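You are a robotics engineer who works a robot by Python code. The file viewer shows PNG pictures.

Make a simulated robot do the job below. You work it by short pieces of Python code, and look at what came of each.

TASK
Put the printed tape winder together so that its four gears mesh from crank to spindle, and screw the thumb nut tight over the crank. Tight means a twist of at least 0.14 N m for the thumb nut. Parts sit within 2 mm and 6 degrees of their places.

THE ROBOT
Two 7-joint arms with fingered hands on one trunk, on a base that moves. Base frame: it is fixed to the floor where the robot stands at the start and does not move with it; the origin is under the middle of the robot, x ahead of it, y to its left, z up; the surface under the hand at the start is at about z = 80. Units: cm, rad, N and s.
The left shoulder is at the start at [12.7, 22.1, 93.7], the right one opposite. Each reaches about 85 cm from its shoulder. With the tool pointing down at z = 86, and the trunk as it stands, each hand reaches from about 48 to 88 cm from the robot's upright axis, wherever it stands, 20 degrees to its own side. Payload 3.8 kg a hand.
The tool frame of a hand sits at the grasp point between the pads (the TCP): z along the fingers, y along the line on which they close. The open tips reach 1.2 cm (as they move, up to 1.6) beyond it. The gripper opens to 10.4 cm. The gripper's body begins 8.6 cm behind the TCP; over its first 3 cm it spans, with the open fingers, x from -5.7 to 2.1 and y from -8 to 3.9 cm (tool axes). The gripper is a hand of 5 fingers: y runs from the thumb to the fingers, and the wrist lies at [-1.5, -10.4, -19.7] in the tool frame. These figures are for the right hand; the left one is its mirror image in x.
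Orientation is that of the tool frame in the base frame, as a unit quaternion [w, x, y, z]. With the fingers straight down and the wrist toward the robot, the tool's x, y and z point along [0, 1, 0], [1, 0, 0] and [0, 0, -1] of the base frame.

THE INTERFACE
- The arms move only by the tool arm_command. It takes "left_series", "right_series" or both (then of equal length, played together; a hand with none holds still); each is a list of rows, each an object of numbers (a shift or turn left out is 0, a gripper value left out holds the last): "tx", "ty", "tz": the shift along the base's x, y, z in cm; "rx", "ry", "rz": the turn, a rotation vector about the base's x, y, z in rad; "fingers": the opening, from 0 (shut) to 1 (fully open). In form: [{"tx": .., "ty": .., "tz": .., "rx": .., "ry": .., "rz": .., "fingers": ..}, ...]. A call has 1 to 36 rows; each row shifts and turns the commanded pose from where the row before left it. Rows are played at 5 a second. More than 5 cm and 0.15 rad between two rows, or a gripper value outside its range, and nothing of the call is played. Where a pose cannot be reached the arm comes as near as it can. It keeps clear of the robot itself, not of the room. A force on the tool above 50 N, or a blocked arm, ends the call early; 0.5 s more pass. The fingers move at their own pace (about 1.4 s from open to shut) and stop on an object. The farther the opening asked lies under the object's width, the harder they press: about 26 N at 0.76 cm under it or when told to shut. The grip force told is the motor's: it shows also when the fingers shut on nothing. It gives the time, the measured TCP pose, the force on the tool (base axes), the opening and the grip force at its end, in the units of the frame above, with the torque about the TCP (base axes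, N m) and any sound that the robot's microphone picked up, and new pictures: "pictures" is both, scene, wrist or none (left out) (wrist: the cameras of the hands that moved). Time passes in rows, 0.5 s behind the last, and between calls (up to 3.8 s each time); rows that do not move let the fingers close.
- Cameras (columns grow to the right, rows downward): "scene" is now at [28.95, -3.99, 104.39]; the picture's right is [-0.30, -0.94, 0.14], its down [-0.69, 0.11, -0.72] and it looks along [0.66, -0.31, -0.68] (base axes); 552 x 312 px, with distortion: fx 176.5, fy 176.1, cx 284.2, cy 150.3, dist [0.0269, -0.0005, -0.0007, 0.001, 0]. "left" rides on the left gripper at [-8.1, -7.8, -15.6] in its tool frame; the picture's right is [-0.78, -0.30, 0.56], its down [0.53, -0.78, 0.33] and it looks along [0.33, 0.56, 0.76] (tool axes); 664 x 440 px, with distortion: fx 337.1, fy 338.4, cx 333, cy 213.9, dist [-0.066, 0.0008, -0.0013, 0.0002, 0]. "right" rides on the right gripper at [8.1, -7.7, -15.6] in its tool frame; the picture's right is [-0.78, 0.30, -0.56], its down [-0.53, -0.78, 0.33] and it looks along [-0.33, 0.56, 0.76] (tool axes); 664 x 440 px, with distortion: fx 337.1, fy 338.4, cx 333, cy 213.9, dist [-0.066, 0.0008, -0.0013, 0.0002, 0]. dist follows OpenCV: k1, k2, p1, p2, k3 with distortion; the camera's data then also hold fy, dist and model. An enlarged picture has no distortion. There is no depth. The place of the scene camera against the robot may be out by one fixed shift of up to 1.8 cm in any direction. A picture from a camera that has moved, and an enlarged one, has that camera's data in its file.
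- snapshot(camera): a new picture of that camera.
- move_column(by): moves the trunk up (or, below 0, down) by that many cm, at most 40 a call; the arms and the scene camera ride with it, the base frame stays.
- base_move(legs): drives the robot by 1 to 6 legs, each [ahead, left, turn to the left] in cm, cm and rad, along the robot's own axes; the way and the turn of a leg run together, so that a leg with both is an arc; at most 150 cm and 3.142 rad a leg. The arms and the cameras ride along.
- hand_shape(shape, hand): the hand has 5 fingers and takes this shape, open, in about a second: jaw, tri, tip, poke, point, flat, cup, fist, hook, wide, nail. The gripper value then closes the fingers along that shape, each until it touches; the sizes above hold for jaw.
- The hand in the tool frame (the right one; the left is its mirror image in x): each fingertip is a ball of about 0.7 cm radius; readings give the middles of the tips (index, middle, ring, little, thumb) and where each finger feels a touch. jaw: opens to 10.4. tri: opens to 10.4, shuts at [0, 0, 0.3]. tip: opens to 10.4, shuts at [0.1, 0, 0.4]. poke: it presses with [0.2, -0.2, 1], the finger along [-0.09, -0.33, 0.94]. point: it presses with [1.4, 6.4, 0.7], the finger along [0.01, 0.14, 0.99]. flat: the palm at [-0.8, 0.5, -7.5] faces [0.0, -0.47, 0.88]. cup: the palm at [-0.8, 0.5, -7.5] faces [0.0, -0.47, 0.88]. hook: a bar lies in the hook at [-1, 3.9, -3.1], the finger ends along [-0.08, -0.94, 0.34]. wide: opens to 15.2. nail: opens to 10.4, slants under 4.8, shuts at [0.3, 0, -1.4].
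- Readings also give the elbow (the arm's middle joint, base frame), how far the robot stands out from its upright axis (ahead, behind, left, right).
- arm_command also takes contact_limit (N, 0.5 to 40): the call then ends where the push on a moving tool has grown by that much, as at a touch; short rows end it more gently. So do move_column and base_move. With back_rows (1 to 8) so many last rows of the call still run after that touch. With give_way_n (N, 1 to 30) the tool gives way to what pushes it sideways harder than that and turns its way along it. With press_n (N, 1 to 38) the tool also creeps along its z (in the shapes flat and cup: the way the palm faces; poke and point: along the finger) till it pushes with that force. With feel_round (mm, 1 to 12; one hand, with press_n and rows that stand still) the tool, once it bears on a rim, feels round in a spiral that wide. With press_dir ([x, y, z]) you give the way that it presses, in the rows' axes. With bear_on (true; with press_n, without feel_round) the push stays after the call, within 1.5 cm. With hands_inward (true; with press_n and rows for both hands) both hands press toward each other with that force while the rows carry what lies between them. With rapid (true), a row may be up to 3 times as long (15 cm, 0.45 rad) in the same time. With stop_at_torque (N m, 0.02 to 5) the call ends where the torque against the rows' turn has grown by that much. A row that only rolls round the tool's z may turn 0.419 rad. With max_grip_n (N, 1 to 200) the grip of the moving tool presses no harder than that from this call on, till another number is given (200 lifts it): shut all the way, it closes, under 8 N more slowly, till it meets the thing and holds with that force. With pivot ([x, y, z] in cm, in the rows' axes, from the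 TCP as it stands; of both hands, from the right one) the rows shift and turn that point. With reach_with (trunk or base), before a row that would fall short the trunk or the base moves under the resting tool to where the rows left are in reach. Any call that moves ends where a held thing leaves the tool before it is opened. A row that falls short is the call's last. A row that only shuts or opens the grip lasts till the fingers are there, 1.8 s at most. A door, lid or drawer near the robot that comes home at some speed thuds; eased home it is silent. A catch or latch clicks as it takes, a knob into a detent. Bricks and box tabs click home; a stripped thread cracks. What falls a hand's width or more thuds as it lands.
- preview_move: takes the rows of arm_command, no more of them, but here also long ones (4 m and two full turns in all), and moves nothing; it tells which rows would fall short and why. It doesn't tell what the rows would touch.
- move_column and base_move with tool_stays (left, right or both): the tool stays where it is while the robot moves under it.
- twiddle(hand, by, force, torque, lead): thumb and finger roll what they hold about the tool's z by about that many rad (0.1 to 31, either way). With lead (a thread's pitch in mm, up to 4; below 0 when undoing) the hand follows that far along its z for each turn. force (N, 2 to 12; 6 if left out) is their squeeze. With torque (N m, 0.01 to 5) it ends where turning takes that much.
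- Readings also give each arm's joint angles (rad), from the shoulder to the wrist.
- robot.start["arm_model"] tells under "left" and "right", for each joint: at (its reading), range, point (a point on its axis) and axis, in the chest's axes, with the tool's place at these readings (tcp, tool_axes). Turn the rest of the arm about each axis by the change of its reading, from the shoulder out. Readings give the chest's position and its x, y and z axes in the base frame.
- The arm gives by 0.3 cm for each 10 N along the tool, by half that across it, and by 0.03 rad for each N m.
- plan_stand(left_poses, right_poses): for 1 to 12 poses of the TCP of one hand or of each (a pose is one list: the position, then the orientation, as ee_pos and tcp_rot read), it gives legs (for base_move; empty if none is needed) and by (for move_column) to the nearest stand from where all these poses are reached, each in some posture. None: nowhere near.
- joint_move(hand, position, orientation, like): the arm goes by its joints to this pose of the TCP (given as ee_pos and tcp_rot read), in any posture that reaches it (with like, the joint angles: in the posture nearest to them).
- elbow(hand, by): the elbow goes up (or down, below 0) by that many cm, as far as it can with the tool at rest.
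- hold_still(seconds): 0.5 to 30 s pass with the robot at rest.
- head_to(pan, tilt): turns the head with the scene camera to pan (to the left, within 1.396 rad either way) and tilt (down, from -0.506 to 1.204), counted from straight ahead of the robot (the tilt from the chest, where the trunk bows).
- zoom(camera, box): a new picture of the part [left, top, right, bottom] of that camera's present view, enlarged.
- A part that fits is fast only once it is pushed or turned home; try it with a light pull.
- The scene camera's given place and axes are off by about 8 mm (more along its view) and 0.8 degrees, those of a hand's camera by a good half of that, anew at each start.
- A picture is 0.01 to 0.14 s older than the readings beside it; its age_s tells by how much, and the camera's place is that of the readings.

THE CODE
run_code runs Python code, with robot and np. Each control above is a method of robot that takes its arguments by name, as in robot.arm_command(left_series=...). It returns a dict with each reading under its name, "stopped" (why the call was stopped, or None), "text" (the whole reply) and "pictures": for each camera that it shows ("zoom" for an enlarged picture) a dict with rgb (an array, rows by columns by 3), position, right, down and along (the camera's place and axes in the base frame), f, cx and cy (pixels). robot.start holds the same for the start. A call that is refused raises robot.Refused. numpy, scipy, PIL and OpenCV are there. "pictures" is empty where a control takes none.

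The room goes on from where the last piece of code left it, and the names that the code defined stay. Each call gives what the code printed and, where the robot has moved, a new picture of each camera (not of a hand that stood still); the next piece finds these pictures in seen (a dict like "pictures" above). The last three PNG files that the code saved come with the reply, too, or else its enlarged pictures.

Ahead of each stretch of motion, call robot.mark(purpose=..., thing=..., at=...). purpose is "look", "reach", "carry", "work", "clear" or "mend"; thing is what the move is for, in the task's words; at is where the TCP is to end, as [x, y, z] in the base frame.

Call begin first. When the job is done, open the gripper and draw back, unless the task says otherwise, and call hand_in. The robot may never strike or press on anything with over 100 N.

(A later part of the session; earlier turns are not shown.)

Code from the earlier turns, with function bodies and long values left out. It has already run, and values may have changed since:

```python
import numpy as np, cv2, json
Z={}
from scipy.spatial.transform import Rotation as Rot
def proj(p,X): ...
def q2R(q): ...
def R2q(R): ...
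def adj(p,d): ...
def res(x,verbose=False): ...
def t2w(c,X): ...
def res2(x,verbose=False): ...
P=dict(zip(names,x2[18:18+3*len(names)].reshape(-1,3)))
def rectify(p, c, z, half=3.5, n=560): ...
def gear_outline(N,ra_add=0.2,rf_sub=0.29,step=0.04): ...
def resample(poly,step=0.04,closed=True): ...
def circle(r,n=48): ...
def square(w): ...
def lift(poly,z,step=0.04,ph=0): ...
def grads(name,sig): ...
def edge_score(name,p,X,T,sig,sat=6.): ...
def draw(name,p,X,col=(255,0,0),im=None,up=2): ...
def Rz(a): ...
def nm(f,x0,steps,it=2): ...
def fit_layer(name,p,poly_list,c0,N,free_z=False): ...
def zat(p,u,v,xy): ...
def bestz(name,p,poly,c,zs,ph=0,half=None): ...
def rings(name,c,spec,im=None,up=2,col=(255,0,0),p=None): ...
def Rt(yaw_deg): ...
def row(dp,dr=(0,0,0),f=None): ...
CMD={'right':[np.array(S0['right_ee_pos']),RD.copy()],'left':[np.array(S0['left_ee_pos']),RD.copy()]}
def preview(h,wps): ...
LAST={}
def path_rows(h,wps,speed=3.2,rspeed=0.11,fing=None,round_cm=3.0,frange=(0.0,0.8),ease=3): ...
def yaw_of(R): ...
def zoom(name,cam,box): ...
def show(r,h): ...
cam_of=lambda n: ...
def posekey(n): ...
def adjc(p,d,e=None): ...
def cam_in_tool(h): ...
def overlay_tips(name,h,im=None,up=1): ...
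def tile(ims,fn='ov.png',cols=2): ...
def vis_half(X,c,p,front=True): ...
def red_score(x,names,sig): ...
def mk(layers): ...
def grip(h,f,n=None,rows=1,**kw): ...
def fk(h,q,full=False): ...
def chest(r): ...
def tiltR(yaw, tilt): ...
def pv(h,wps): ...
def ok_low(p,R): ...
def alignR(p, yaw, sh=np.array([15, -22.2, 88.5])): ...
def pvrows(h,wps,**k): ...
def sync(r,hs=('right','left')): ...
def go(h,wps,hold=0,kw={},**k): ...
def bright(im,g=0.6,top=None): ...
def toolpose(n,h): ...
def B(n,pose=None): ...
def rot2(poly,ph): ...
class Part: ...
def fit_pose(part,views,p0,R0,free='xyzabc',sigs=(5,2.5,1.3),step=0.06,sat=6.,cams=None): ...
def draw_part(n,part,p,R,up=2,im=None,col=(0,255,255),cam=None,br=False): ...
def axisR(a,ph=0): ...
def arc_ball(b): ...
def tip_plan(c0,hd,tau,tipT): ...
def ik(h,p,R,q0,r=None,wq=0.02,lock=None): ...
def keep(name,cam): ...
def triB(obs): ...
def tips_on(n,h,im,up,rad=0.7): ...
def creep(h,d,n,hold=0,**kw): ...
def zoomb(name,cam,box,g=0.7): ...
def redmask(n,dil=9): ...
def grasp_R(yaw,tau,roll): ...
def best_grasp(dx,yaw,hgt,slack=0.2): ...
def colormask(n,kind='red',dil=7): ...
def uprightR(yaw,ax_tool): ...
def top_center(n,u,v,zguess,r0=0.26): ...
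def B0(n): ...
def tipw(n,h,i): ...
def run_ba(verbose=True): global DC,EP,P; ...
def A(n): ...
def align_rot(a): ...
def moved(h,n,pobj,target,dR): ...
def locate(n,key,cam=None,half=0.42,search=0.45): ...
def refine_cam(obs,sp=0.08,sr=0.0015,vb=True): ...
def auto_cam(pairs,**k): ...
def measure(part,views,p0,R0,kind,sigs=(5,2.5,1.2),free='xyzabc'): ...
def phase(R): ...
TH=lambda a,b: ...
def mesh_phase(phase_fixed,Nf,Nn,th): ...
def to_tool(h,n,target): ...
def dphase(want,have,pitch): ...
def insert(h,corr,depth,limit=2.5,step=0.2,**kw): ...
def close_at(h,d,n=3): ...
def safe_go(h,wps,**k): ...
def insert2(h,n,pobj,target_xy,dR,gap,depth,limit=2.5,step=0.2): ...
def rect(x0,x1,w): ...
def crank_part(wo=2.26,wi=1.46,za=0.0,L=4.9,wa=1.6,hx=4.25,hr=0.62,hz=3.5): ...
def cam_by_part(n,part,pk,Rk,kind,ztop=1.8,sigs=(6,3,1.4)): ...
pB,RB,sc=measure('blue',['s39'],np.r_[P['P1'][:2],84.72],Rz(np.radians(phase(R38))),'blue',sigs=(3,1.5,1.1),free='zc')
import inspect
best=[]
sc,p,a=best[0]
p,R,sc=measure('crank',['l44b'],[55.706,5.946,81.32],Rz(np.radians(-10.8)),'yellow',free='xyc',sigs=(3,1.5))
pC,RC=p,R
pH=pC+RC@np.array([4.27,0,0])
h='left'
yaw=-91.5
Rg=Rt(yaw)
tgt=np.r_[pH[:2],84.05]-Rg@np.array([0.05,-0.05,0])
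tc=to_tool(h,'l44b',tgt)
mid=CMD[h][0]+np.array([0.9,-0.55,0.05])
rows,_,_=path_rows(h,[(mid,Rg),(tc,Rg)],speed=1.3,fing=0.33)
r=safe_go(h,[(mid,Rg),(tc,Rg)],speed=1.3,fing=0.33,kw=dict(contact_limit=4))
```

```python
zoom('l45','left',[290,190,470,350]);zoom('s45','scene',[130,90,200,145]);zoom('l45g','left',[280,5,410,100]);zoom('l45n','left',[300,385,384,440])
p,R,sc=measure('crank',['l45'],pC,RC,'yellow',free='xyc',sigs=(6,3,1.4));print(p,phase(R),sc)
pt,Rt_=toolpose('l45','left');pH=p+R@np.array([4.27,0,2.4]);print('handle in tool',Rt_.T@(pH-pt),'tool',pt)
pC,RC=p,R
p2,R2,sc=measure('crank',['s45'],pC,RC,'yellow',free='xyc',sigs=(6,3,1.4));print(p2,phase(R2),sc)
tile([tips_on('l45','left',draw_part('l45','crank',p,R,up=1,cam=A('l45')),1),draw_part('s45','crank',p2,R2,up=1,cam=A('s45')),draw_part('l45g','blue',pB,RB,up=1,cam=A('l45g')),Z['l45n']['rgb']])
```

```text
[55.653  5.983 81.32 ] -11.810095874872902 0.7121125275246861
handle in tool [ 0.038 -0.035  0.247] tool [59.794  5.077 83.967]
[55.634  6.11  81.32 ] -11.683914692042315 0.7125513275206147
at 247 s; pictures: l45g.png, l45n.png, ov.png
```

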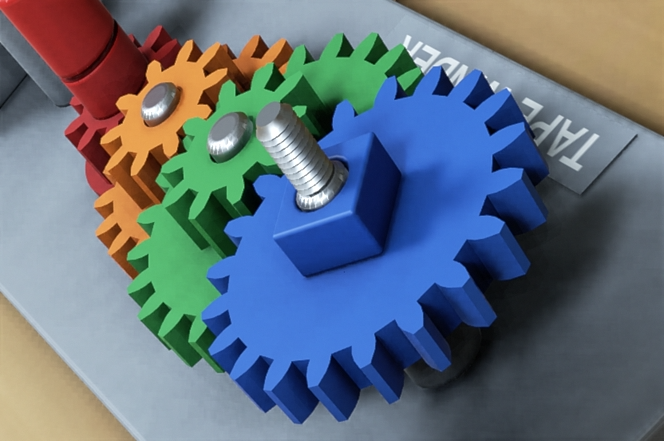

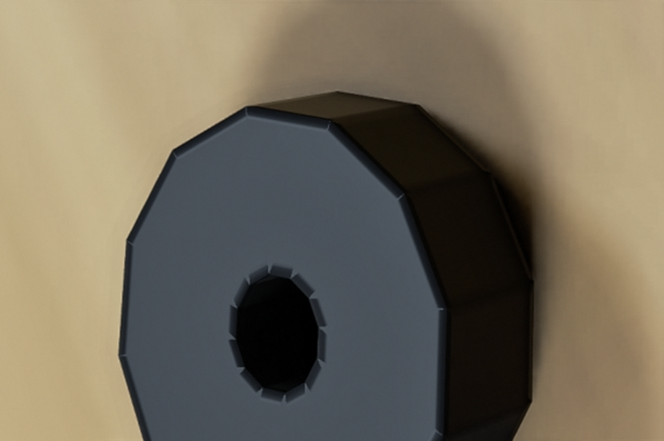

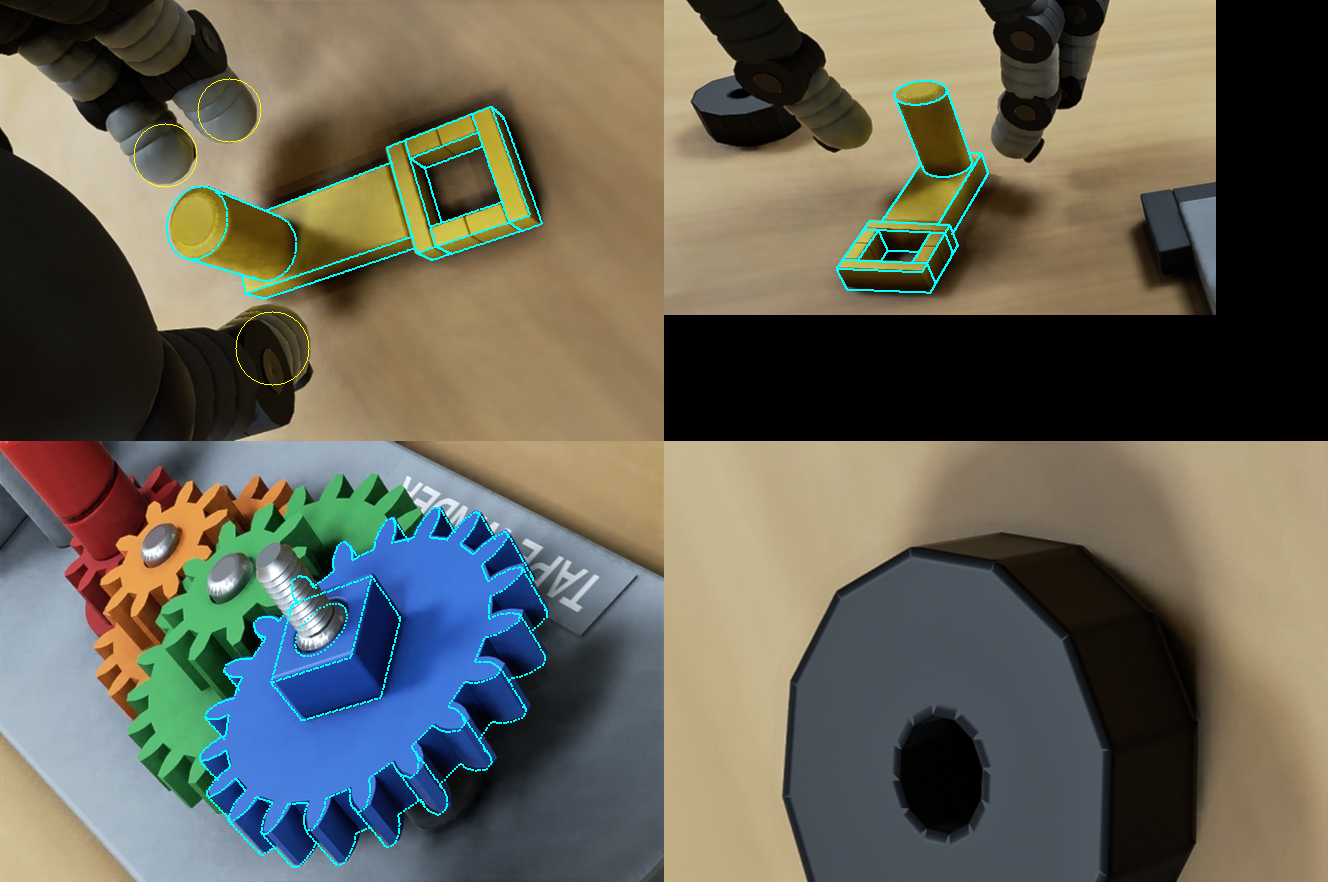

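```python
robot.mark(purpose='reach',thing='crank',at=[float(x) for x in CMD['left'][0]])
r=grip('left',0.0,3,rows=2)
print({k:v for k,v in r.items() if k.startswith('left') and 'finger' in k.lower() or 'touch' in k})
zoom('l46','left',[290,190,470,350]);zoom('s46','scene',[130,90,200,145])
p,R,sc=measure('crank',['l46'],pC,RC,'yellow',free='xyc',sigs=(6,3,1.4));print(p,phase(R),sc)
pt,Rt_=toolpose('l46','left');pH=p+R@np.array([4.27,0,2.4]);print('handle in tool',Rt_.T@(pH-pt),'tool',pt)
p2,R2,sc=measure('crank',['s46'],p,R,'yellow',free='xyc',sigs=(6,3,1.4));print(p2,phase(R2),sc)
tile([tips_on('l46','left',draw_part('l46','crank',p,R,up=1,cam=A('l46')),1),draw_part('s46','crank',p2,R2,up=1,cam=A('s46'))])
```

```text
t 248.8 stopped None | pos [59.75, 5.17, 83.95] cmd [59.86   5.057 84.044] yaw -91.6/-91.5 z [ 0.002 -0.008 -1.   ] F [0.6, -1.0, -1.0] T [0.05, 0.02, 0.01] w 0.53 grip 2.9
   tips [[-0.84, 0.67, 0.39], [0.88, 0.96, 0.41], [2.4, -0.64, -5.87], [3.6, -0.72, -6.49], [0.01, -1.32, 0.35]] q [1.827, 0.49, -0.991, 1.332, 1.763, -1.548, -0.763] {'left_mean force': [-0.06, -0.08, 0.35], 'left_touch': [[-0.49, 0.4, 0.4], [0.48, 0.51, 0.35], None, None, [-0.04, -0.72, 0.36]], 'right_mean force': [0.13, 0.03, -0.07]}
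{'left_fingertips': [[-0.84, 0.67, 0.39], [0.88, 0.96, 0.41], [2.4, -0.64, -5.87], [3.6, -0.72, -6.49], [0.01, -1.32, 0.35]], 'left_touch': [[-0.49, 0.4, 0.4], [0.48, 0.51, 0.35], None, None, [-0.04, -0.72, 0.36]]}
[55.706  5.873 81.32 ] -11.496504475556325 0.6315798766576114
handle in tool [0.121 0.051 0.245] tool [59.77   5.078 83.964]
[55.905  6.137 81.32 ] -12.370033501445157 0.68390238596419
at 249 s; pictures: scene, left, l46.png, s46.png, ov.png
```

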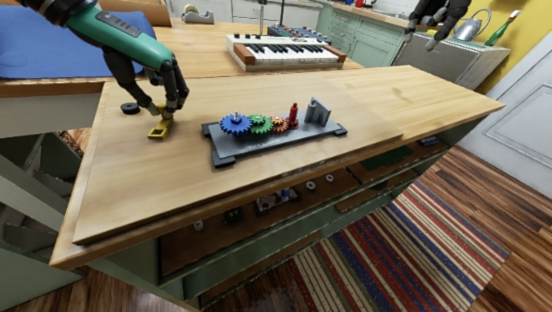

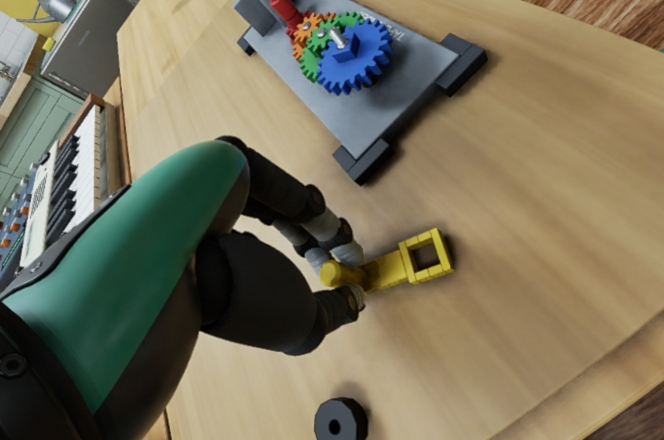

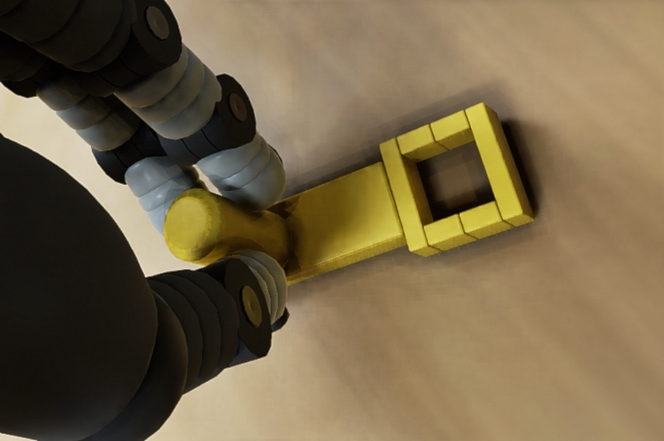

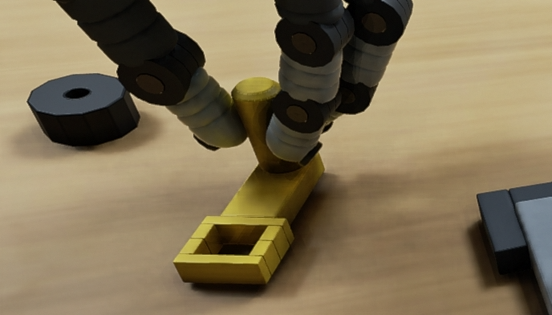

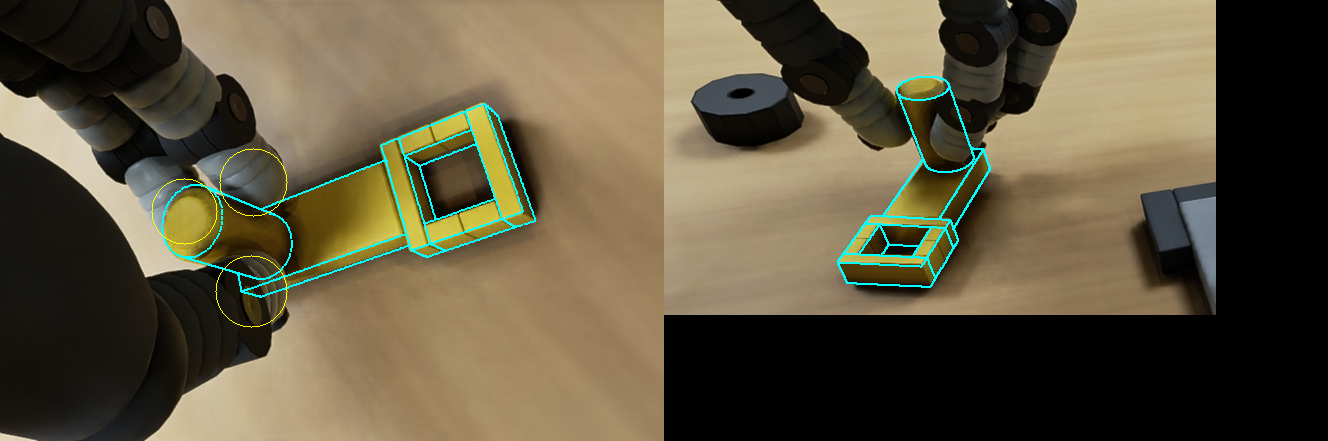

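```python
# tie the scene view to the hand camera by the earlier common view of the crank lying flat
p45s,R45s,_=measure('crank',['s45'],pC,RC,'yellow',free='xyc',sigs=(6,3,1.4))
refine_cam([('s46',pC+[0,0,0.8],*proj(A('s45'),p45s+[0,0,0.8])[0])],sp=0.3)
p,R,sc=measure('crank',['l46','s46'],pC+[0.05,0,0.1],RC,'yellow',sigs=(6,3,1.4));print(p,phase(R),R[:,2],sc)
pt,Rt_=toolpose('l46','left');cIn=(Rt_.T@(p-pt),Rt_.T@R);print('socket in tool',cIn[0],'axis',cIn[1][:,2])
tile([draw_part('l46','crank',p,R,up=1,cam=A('l46')),draw_part('s46','crank',p,R,up=1,cam=A('s46'))])
pb,Rb,sc=measure('blue',['l45g'],pB,RB,'blue',free='xyc',sigs=(4,2,1.2));print(pb,phase(Rb),sc,pB,phase(RB))
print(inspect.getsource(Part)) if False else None
```

```text
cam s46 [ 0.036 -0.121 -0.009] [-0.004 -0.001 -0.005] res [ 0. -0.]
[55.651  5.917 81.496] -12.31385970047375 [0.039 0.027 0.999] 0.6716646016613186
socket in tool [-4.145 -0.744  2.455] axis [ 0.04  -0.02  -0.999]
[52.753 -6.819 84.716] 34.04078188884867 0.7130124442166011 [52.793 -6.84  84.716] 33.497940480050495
at 249 s; pictures: ov.png
```

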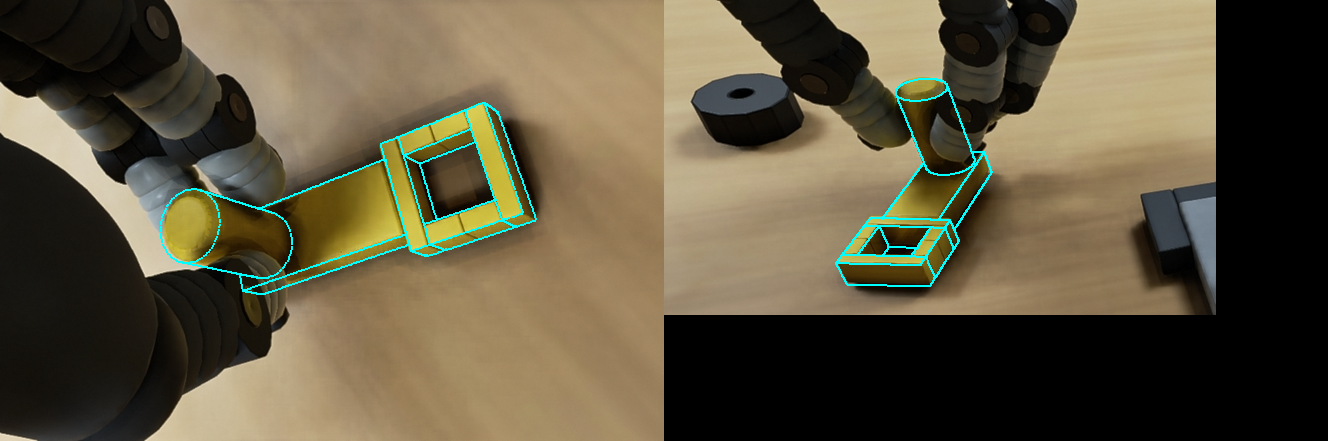

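```python
h='left'
Rw=Rz(np.radians(52.0))@cIn[1].T;pw=np.array([P['P1'][0],P['P1'][1],88.35])-Rw@cIn[0]
print(pw,yaw_of(Rw),Rw[:,2])
p0=CMD[h][0].copy();R0=CMD[h][1]
Rm=Rot.from_matrix(np.array([R0,Rw])).mean(weights=[0.6,0.4]).as_matrix()
wps=[(p0+[0,0,3.0],R0),(np.array([58.5,2.5,91.3]),Rm),(pw,Rw)]
print(pvrows(h,wps,speed=2.0,rspeed=0.1))
robot.mark(purpose='carry',thing='crank',at=[float(x) for x in pw])
r=safe_go(h,wps,speed=2.0,rspeed=0.1,hold=1)
```

```text
[55.357 -3.612 90.953] -27.31882459880263 [ 0.001  0.044 -0.999]
(15, 'every row is in reach')
t 252.3 stopped None | pos [55.38, -3.5, 90.83] cmd [55.357 -3.612 90.953] yaw -27.2/-27.3 z [ 0.004  0.043 -0.999] F [-0.2, 0.0, -0.5] T [-0.02, 0.01, 0.0] w 0.5 grip 3.0
   tips [[-0.84, 0.67, 0.39], [0.88, 0.96, 0.41], [2.52, -0.66, -6.07], [3.68, -0.71, -6.57], [0.01, -1.32, 0.35]] q [2.114, 0.398, -1.206, 1.723, 1.246, -1.56, 0.794] {'left_touch': [[-0.48, 0.36, 0.41], [0.54, 0.52, 0.38], None, None, [0.03, -0.69, 0.34]]}
at 252 s; pictures: scene, left
```

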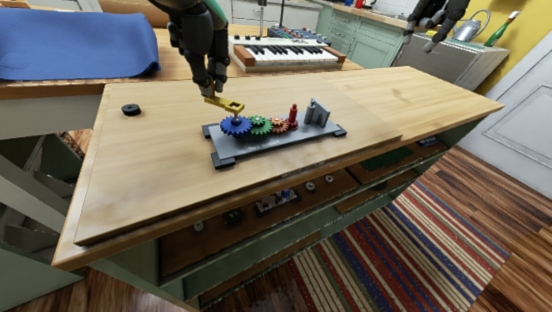

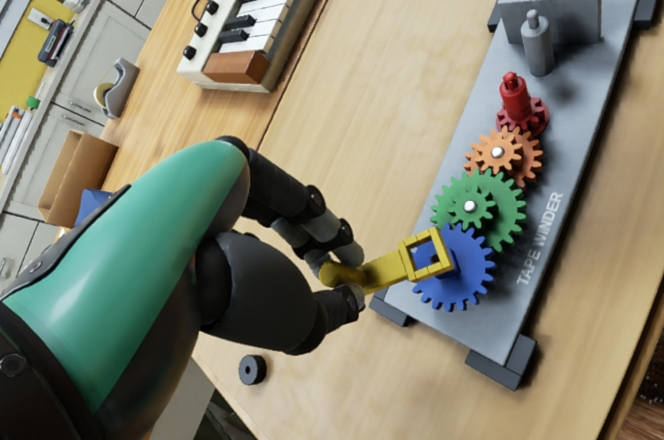

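```python
LB=[305,195,505,335];SB=[195,80,275,145]
zoom('l47','left',LB);zoom('s47','scene',SB)
def crank_vs_hub(ln,sn,guess=None):
    global pB,RB
    Rs_=[]
    for n in (ln,sn):
        Rs_.append(cam_by_part(n,'blue',pB,RB,'blue',ztop=1.2))
    pt,Rt_=toolpose(ln,'left')
    p0,R0=(pt+Rt_@cIn[0],Rt_@cIn[1]) if guess is None else guess
    p,R,sc=measure('crank',[ln,sn],p0,R0,'yellow',sigs=(6,3,1.4))
    print('crank',p,'phase',round(phase(R),2),'axis',R[:,2],'sc',round(sc,2),'hub phase',[round(phase(x)+18.16,2) for x in Rs_])
    print('in tool',Rt_.T@(p-pt),(Rt_.T@R)[:,2])
    ims=[]
    for n,Rb in zip((ln,sn),Rs_):
        im=draw_part(n,'crank',p,R,up=2,cam=A(n));ims.append(draw_part(n,'blue',pB,Rb,up=2,im=im,col=(255,0,255),cam=A(n)))
    tile(ims,cols=1)
    return p,R,Rs_
pc,Rcr,Rs_=crank_vs_hub('l47','s47')
```

```text
ref l47 [-0.02 -0.05  0.  ] 34.21 0.7
  cam l47 [0.016 0.047 0.007] [ 0.005 -0.002  0.002] res [-0.  0.]
  ref s47 [-0.052  0.1    0.   ] 34.11 0.73
  cam s47 [ 0.011 -0.085  0.024] [-0.008 -0.005 -0.011] res [ 0.1 -0.1]
crank [52.992 -6.757 88.187] phase 54.78 axis [-0.016 -0.042  0.999] sc 0.69 hub phase [np.float64(52.37), np.float64(52.27)]
in tool [-4.045 -0.626  2.539] [-0.003 -0.01  -1.   ]
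at 252 s; pictures: l47.png, s47.png, ov.png
```

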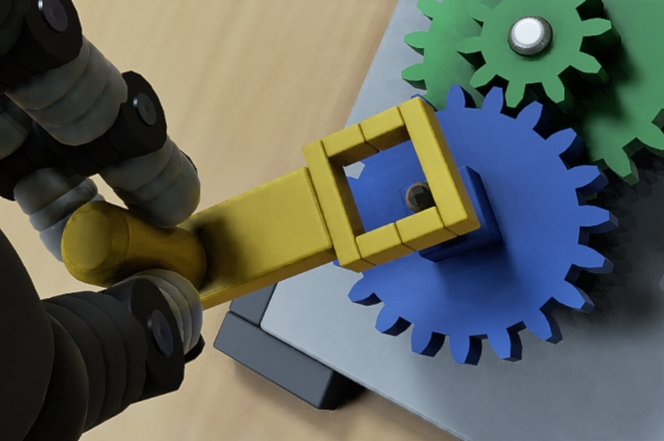

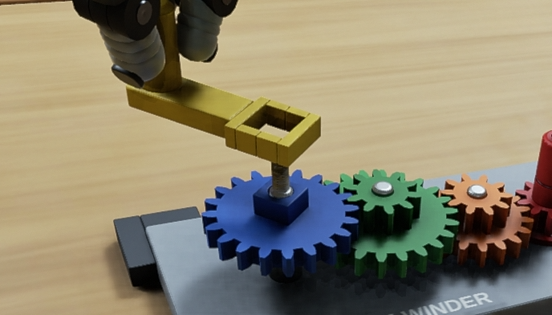

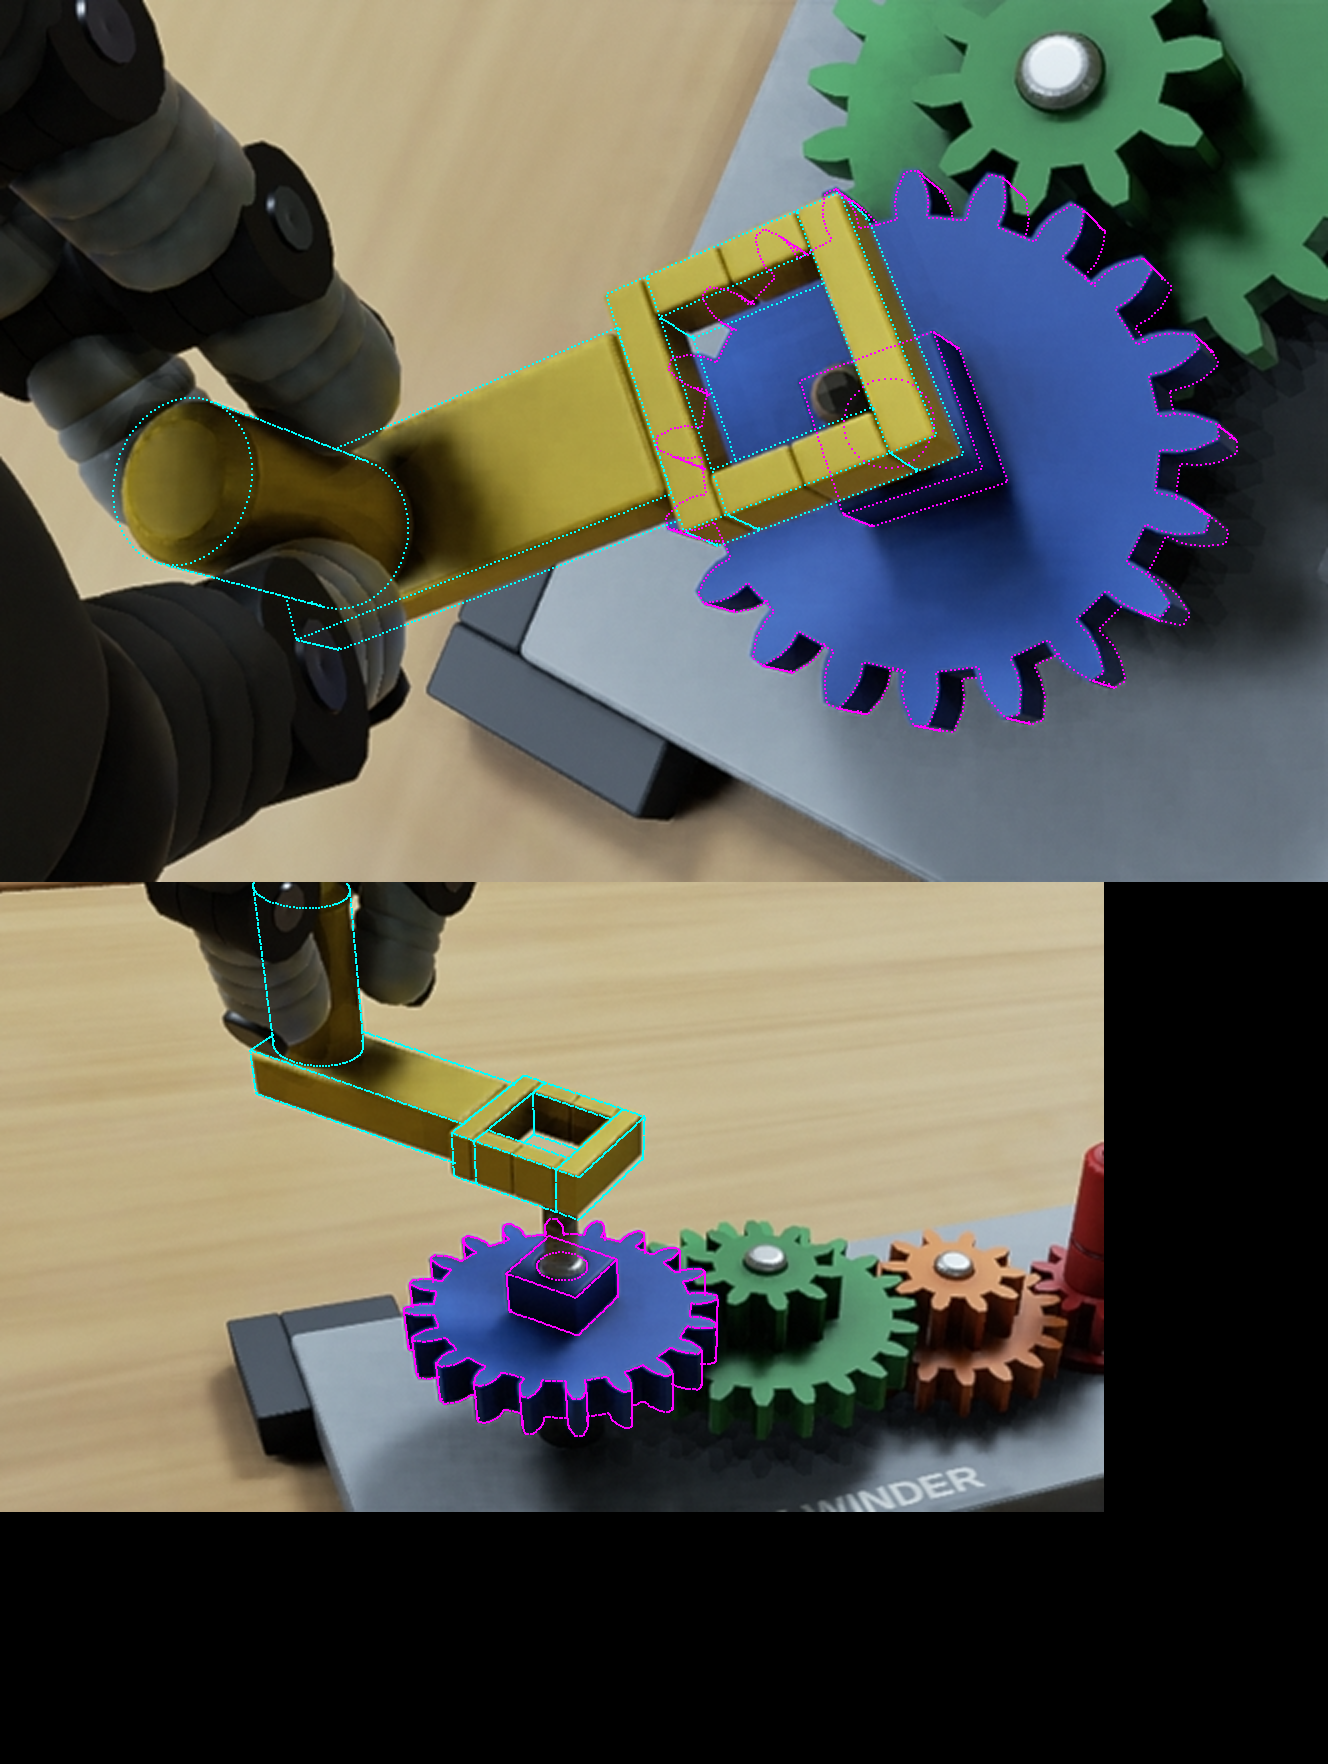

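```python
h='left'
dR=Rz(np.radians(52.3))@Rcr.T
print(np.degrees(Rot.from_matrix(dR).as_rotvec()))
p_,R_=moved(h,'l47',pc,[pB[0],pB[1],86.62],dR);d=p_-CMD[h][0];print(d)
wps=[(CMD[h][0]+np.r_[d[:2],-0.45],R_),(p_,R_)]
robot.mark(purpose='carry',thing='crank',at=[float(x) for x in p_])
r=safe_go(h,wps,speed=0.5,rspeed=0.04,round_cm=0.3,ease=2,hold=1,kw=dict(contact_limit=2.5))
zoom('l48','left',LB);zoom('s48','scene',[200,88,268,143])
pt,Rt_=toolpose('l47','left');cIn=(Rt_.T@(pc-pt),Rt_.T@Rcr)
pc,Rcr,Rs_=crank_vs_hub('l48','s48')
```

```text
[-2.381  0.96  -2.492]
[-0.015 -0.082 -1.742]
t 253.9 stopped None | pos [55.27, -3.51, 89.12] cmd [55.341 -3.694 89.211] yaw -29.7/-29.9 z [-0.01   0.006 -1.   ] F [-0.4, -0.6, -0.4] T [0.02, 0.04, 0.01] w 0.5 grip 3.0
   tips [[-0.84, 0.67, 0.39], [0.88, 0.96, 0.41], [2.52, -0.66, -6.07], [3.68, -0.71, -6.57], [0.01, -1.32, 0.35]] q [2.056, 0.435, -1.196, 1.759, 1.246, -1.501, 0.768] {'left_touch': [[-0.5, 0.4, 0.39], [0.53, 0.38, 0.46], None, None, [-0.03, -0.69, 0.34]]}
  ref l48 [-0.046  0.042  0.   ] 34.14 0.73
  cam l48 [ 0.037 -0.039  0.015] [-0.004 -0.004 -0.002] res [-0. -0.]
  ref s48 [-0.051  0.091  0.   ] 34.13 0.68
  cam s48 [ 0.011 -0.078  0.024] [-0.008 -0.005 -0.01 ] res [ 0.1 -0. ]
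crank [52.721 -6.783 86.681] phase 52.99 axis [ 0.01  -0.018  1.   ] sc 0.7 hub phase [np.float64(52.3), np.float64(52.29)]
in tool [-4.114 -0.607  2.434] [-0.011  0.007 -1.   ]
at 254 s; pictures: scene, left, l48.png, s48.png, ov.png
```

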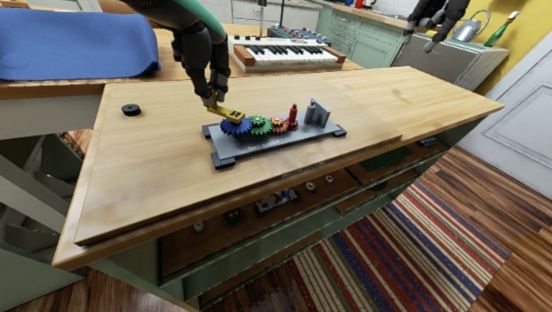

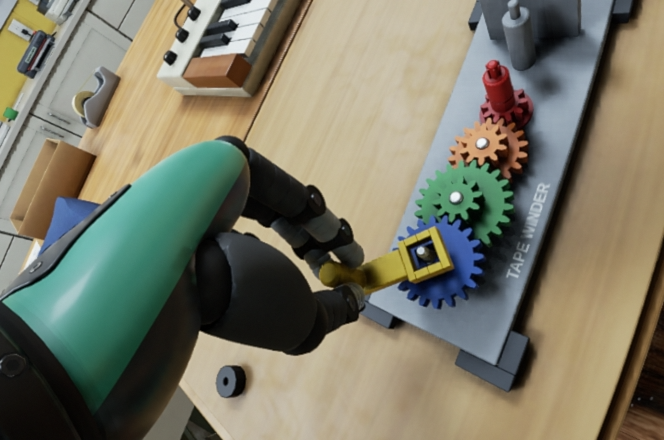

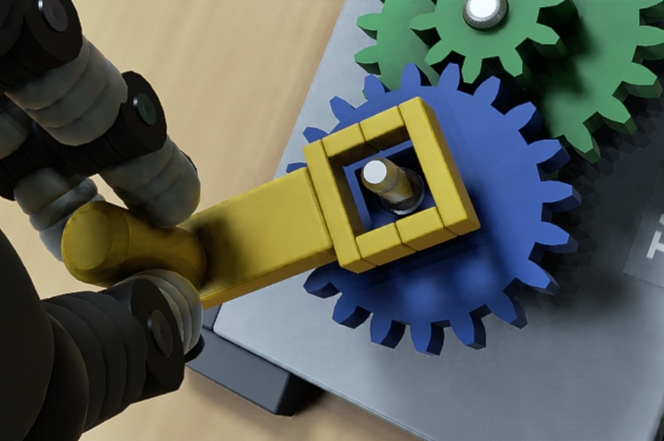

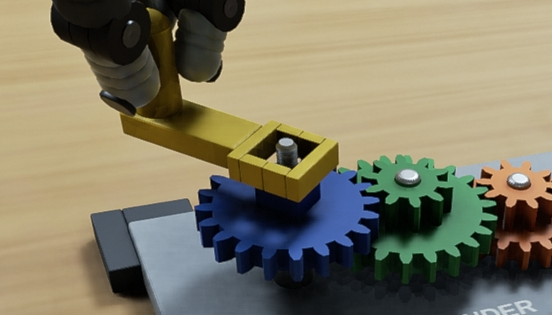

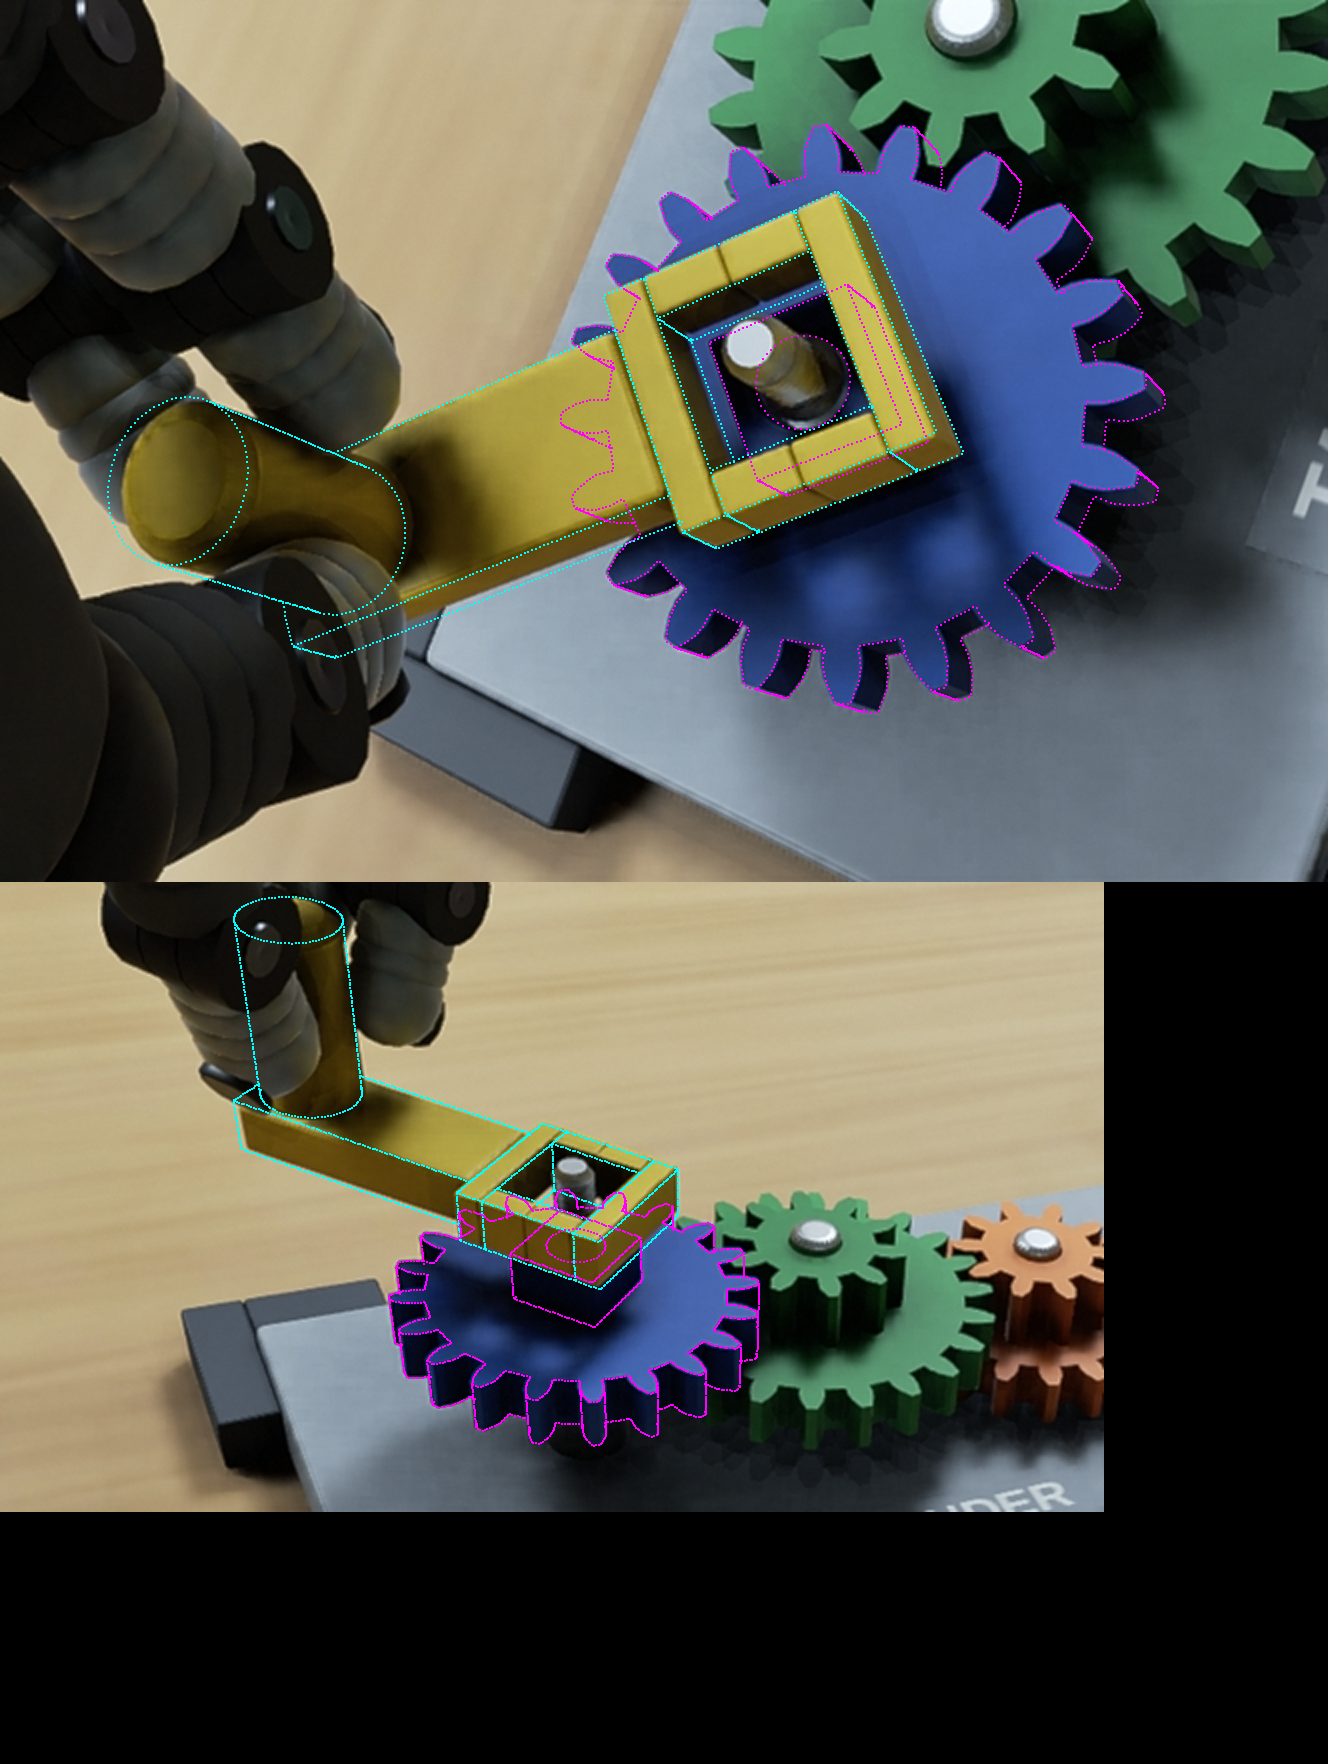

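```python
zoom('l48b','left',[372,212,492,312]);zoom('s48b','scene',[212,100,258,142])
for n in ('l48b','s48b'): print(posekey(n)==posekey(n[:-1]))
def fit_multi(part,views,p0,R0,kind,n=8,sp=0.06,sr=0.02,sigs=(4,2,1.2),free='xyzabc',seed=0):
    rng=np.random.default_rng(seed);out=[]
    m=np.array([c in free for c in 'xyzabc'],float)
    for k in range(n):
        e=rng.normal(size=6)*np.r_[[sp]*3,[sr]*3]*m*(k>0)
        out.append(measure(part,views,p0+e[:3],Rot.from_rotvec(e[3:]).as_matrix()@R0,kind,sigs=sigs,free=free))
    out.sort(key=lambda t:-t[2])
    for p,R,sc in out[:4]: print('   ',p,round(phase(R),2),R[:,2],round(sc,4))
    return out[0]
print('blue');pb,Rb,_=fit_multi('blue',['l48b','s48b'],pB,Rz(np.radians(34.1)),'blue',n=4,sp=0.03,sr=0.005)
print('crank close');p1,R1,_=fit_multi('crank',['l48b','s48b'],pc,Rcr,'yellow')
print('crank wide');p2,R2,_=fit_multi('crank',['l48','s48'],pc,Rcr,'yellow')
print('crank left only');p3,R3,_=fit_multi('crank',['l48'],pc,Rcr,'yellow')
ims=[]
for n in ('l48b','s48b'):
    im=draw_part(n,'crank',p1,R1,up=2,cam=A(n),br=False);ims.append(draw_part(n,'blue',pb,Rb,up=2,im=im,col=(255,0,255),cam=A(n)))
tile(ims,cols=1)
```

```text
True
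True
blue
    [52.79  -6.841 84.715] 34.11 [-0.003  0.001  1.   ] 0.676
    [52.79  -6.841 84.715] 34.11 [-0.003  0.001  1.   ] 0.676
    [52.79  -6.841 84.714] 34.11 [-0.003  0.001  1.   ] 0.676
    [52.79  -6.841 84.715] 34.11 [-0.002  0.001  1.   ] 0.676
crank close
    [52.718 -6.788 86.691] 52.59 [-0.001 -0.008  1.   ] 0.7157
    [52.721 -6.788 86.685] 52.62 [ 0.002 -0.011  1.   ] 0.7129
    [52.701 -6.796 86.703] 51.54 [0.009 0.006 1.   ] 0.7122
    [52.719 -6.787 86.684] 52.66 [ 0.005 -0.012  1.   ] 0.7104
crank wide
    [52.711 -6.796 86.694] 52.21 [ 0.002 -0.004  1.   ] 0.6895
    [52.727 -6.787 86.682] 52.74 [ 0.001 -0.012  1.   ] 0.6889
    [52.71  -6.794 86.693] 52.26 [ 0.004 -0.006  1.   ] 0.6889
    [52.725 -6.786 86.681] 52.76 [ 0.005 -0.014  1.   ] 0.6888
crank left only
    [52.848 -6.791 86.399] 52.33 [-0.011  0.002  1.   ] 0.6964
    [52.836 -6.785 86.438] 52.67 [-0.027 -0.013  1.   ] 0.6955
    [52.813 -6.803 86.462] 52.09 [0.006 0.014 1.   ] 0.6934
    [52.838 -6.786 86.432] 52.66 [-0.026 -0.011  1.   ] 0.6932
at 254 s; pictures: l48b.png, s48b.png, ov.png
```

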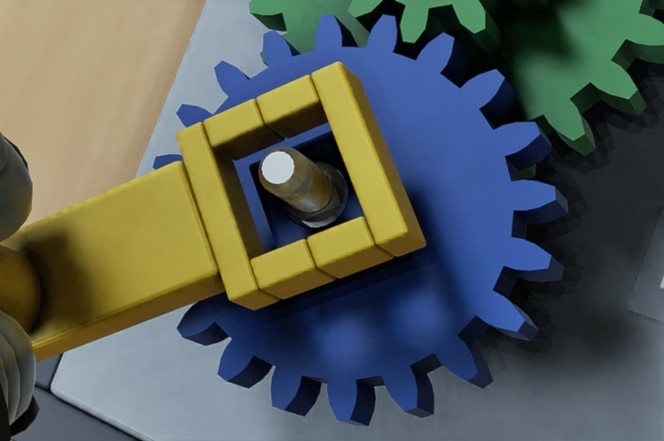

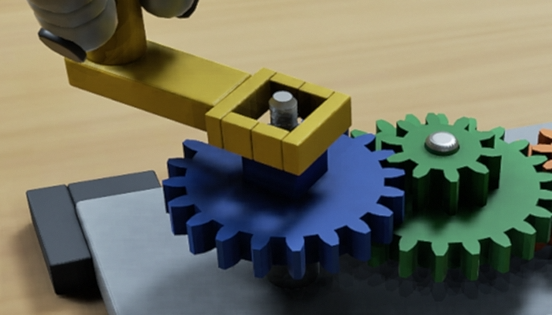

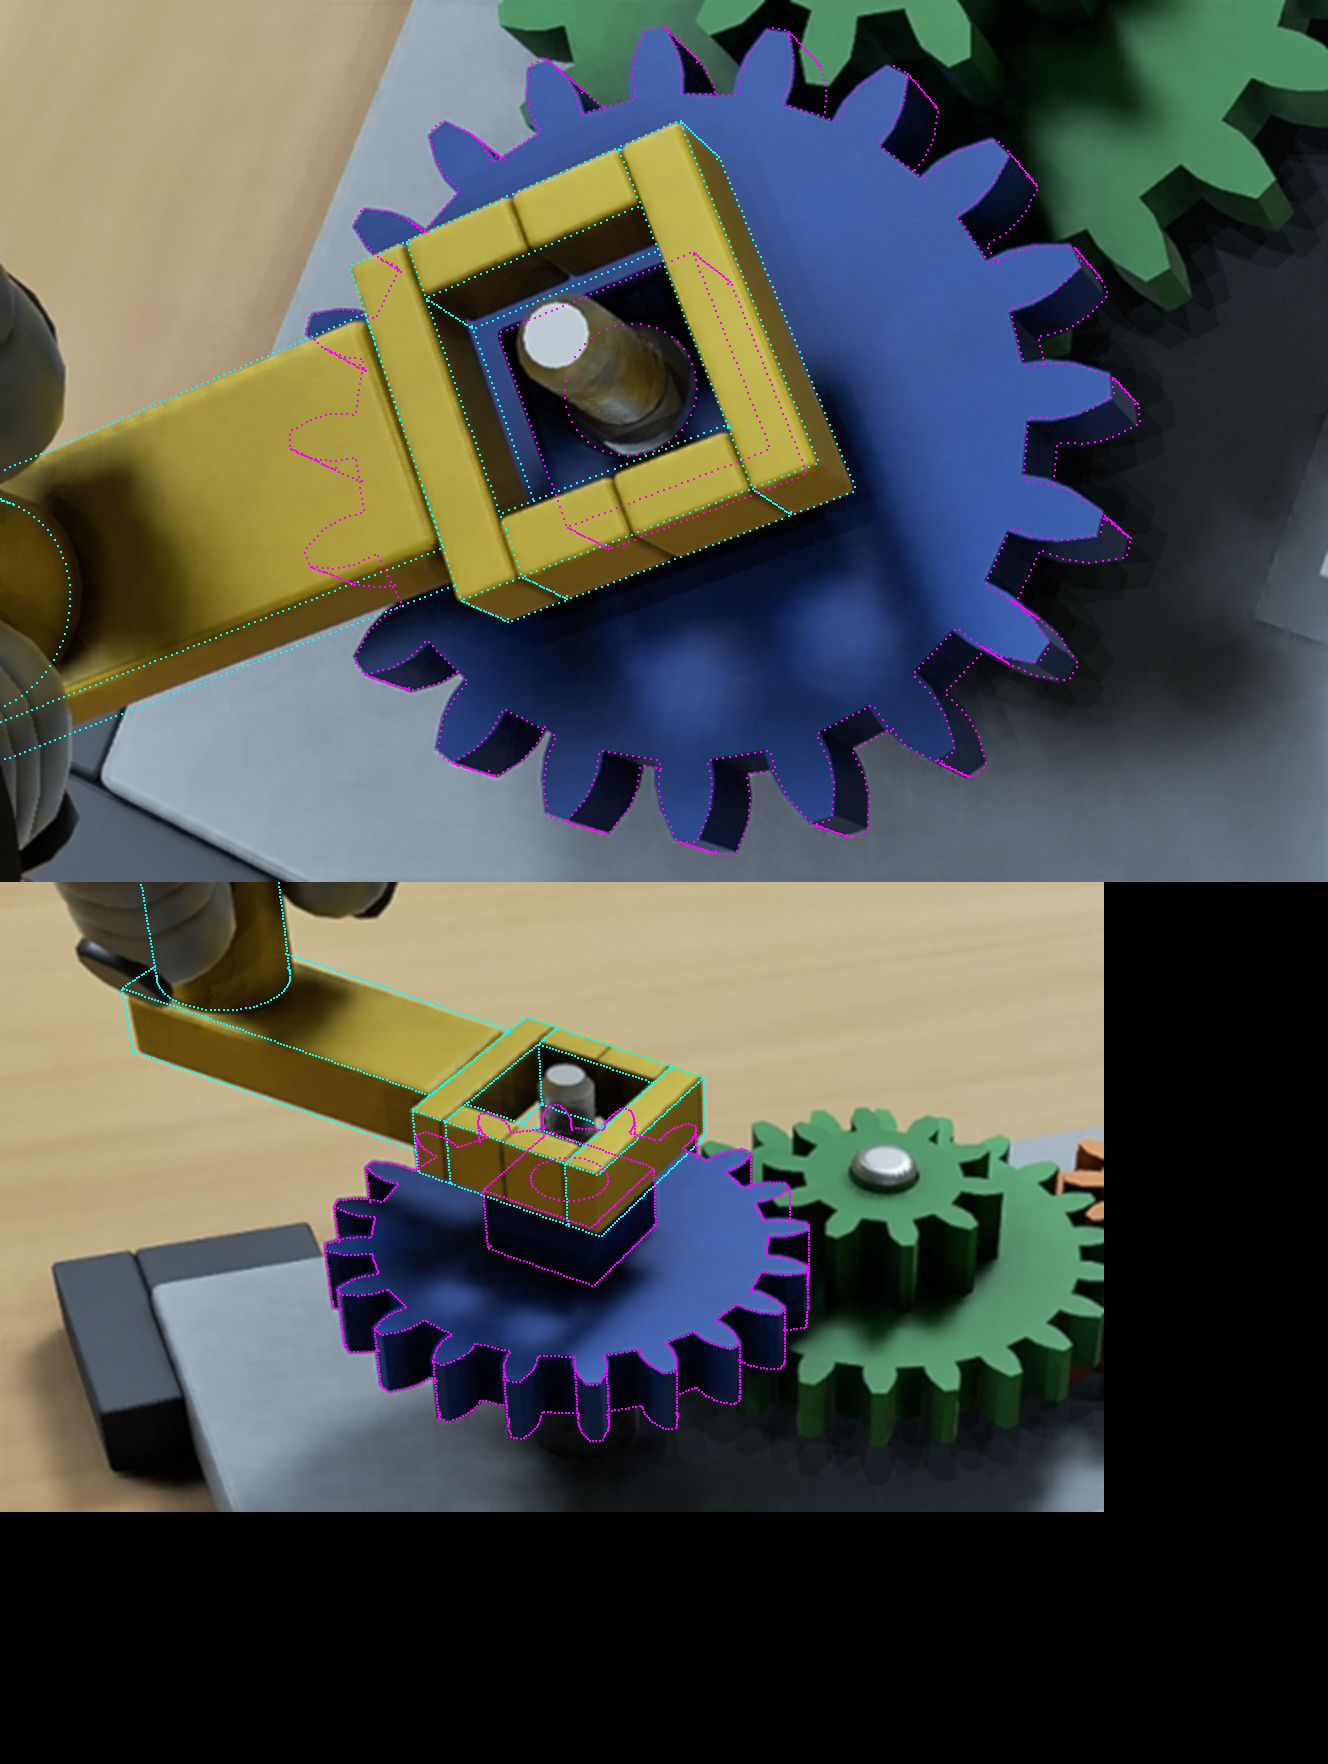

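```python
pc,Rcr=(p1+p2)/2,Rz(np.radians(52.4));pB=pb.copy();RB=Rz(np.radians(34.11))
d=np.r_[pB[:2]-pc[:2],-0.3];print(d)
robot.mark(purpose='carry',thing='crank',at=[float(x) for x in CMD['left'][0]+[d[0],d[1],-1.15]])
r=creep('left',d,2,hold=1,contact_limit=2.5)
LB2=[372,212,492,312];SB2=[212,100,258,142]
def chk(k,guess):
    ln,sn=f'l{k}',f's{k}';zoom(ln,'left',LB2);zoom(sn,'scene',SB2)
    Rs_=[cam_by_part(n,'blue',pB,RB,'blue',ztop=1.2) for n in (ln,sn)]
    p,R,_=fit_multi('crank',[ln,sn],guess[0],guess[1],'yellow',n=6,sigs=(6,3,1.3))
    print('offset',p-pB,'hub phase',[round(phase(x)+18.16,2) for x in Rs_])
    ims=[]
    for n,Rb in zip((ln,sn),Rs_):
        im=draw_part(n,'crank',p,R,up=2,cam=A(n));ims.append(draw_part(n,'blue',pB,Rb,up=2,im=im,col=(255,0,255),cam=A(n)))
    tile(ims,cols=1);return p,R
pc,Rcr=chk(49,(pc+d,Rcr))
```

```text
[ 0.076 -0.049 -0.3  ]
t 254.8 stopped None | pos [55.27, -3.74, 88.98] cmd [55.417 -3.743 88.911] yaw -29.7/-29.9 z [-0.01   0.006 -1.   ] F [0.8, 0.1, -0.2] T [0.0, 0.0, -0.04] w 0.5 grip 2.8
   tips [[-0.84, 0.67, 0.39], [0.88, 0.96, 0.41], [2.52, -0.66, -6.07], [3.68, -0.71, -6.57], [0.01, -1.32, 0.35]] q [2.051, 0.431, -1.199, 1.758, 1.241, -1.497, 0.77] {'left_touch': [[-0.53, 0.37, 0.44], [0.45, 0.5, 0.4], None, None, [0.04, -0.67, 0.3]]}
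  ref l49 [-0.004  0.008  0.   ] 34.15 0.67
  cam l49 [ 0.003 -0.008  0.001] [-0.001 -0.    -0.   ] res [ 0. -0.]
  ref s49 [-0.053  0.081  0.   ] 34.11 0.67
  cam s49 [ 0.012 -0.07   0.025] [-0.007 -0.005 -0.009] res [ 0.1 -0. ]
    [52.748 -6.962 86.365] 51.82 [0.016 0.004 1.   ] 0.7139
    [52.758 -6.967 86.357] 52.35 [ 0.01  -0.001  1.   ] 0.7132
    [52.757 -6.967 86.357] 52.34 [ 0.01  -0.001  1.   ] 0.713
    [52.748 -6.962 86.365] 51.82 [0.016 0.004 1.   ] 0.713
offset [-0.042 -0.121  1.651] hub phase [np.float64(52.31), np.float64(52.27)]
at 255 s; pictures: scene, left, l49.png, s49.png, ov.png
```

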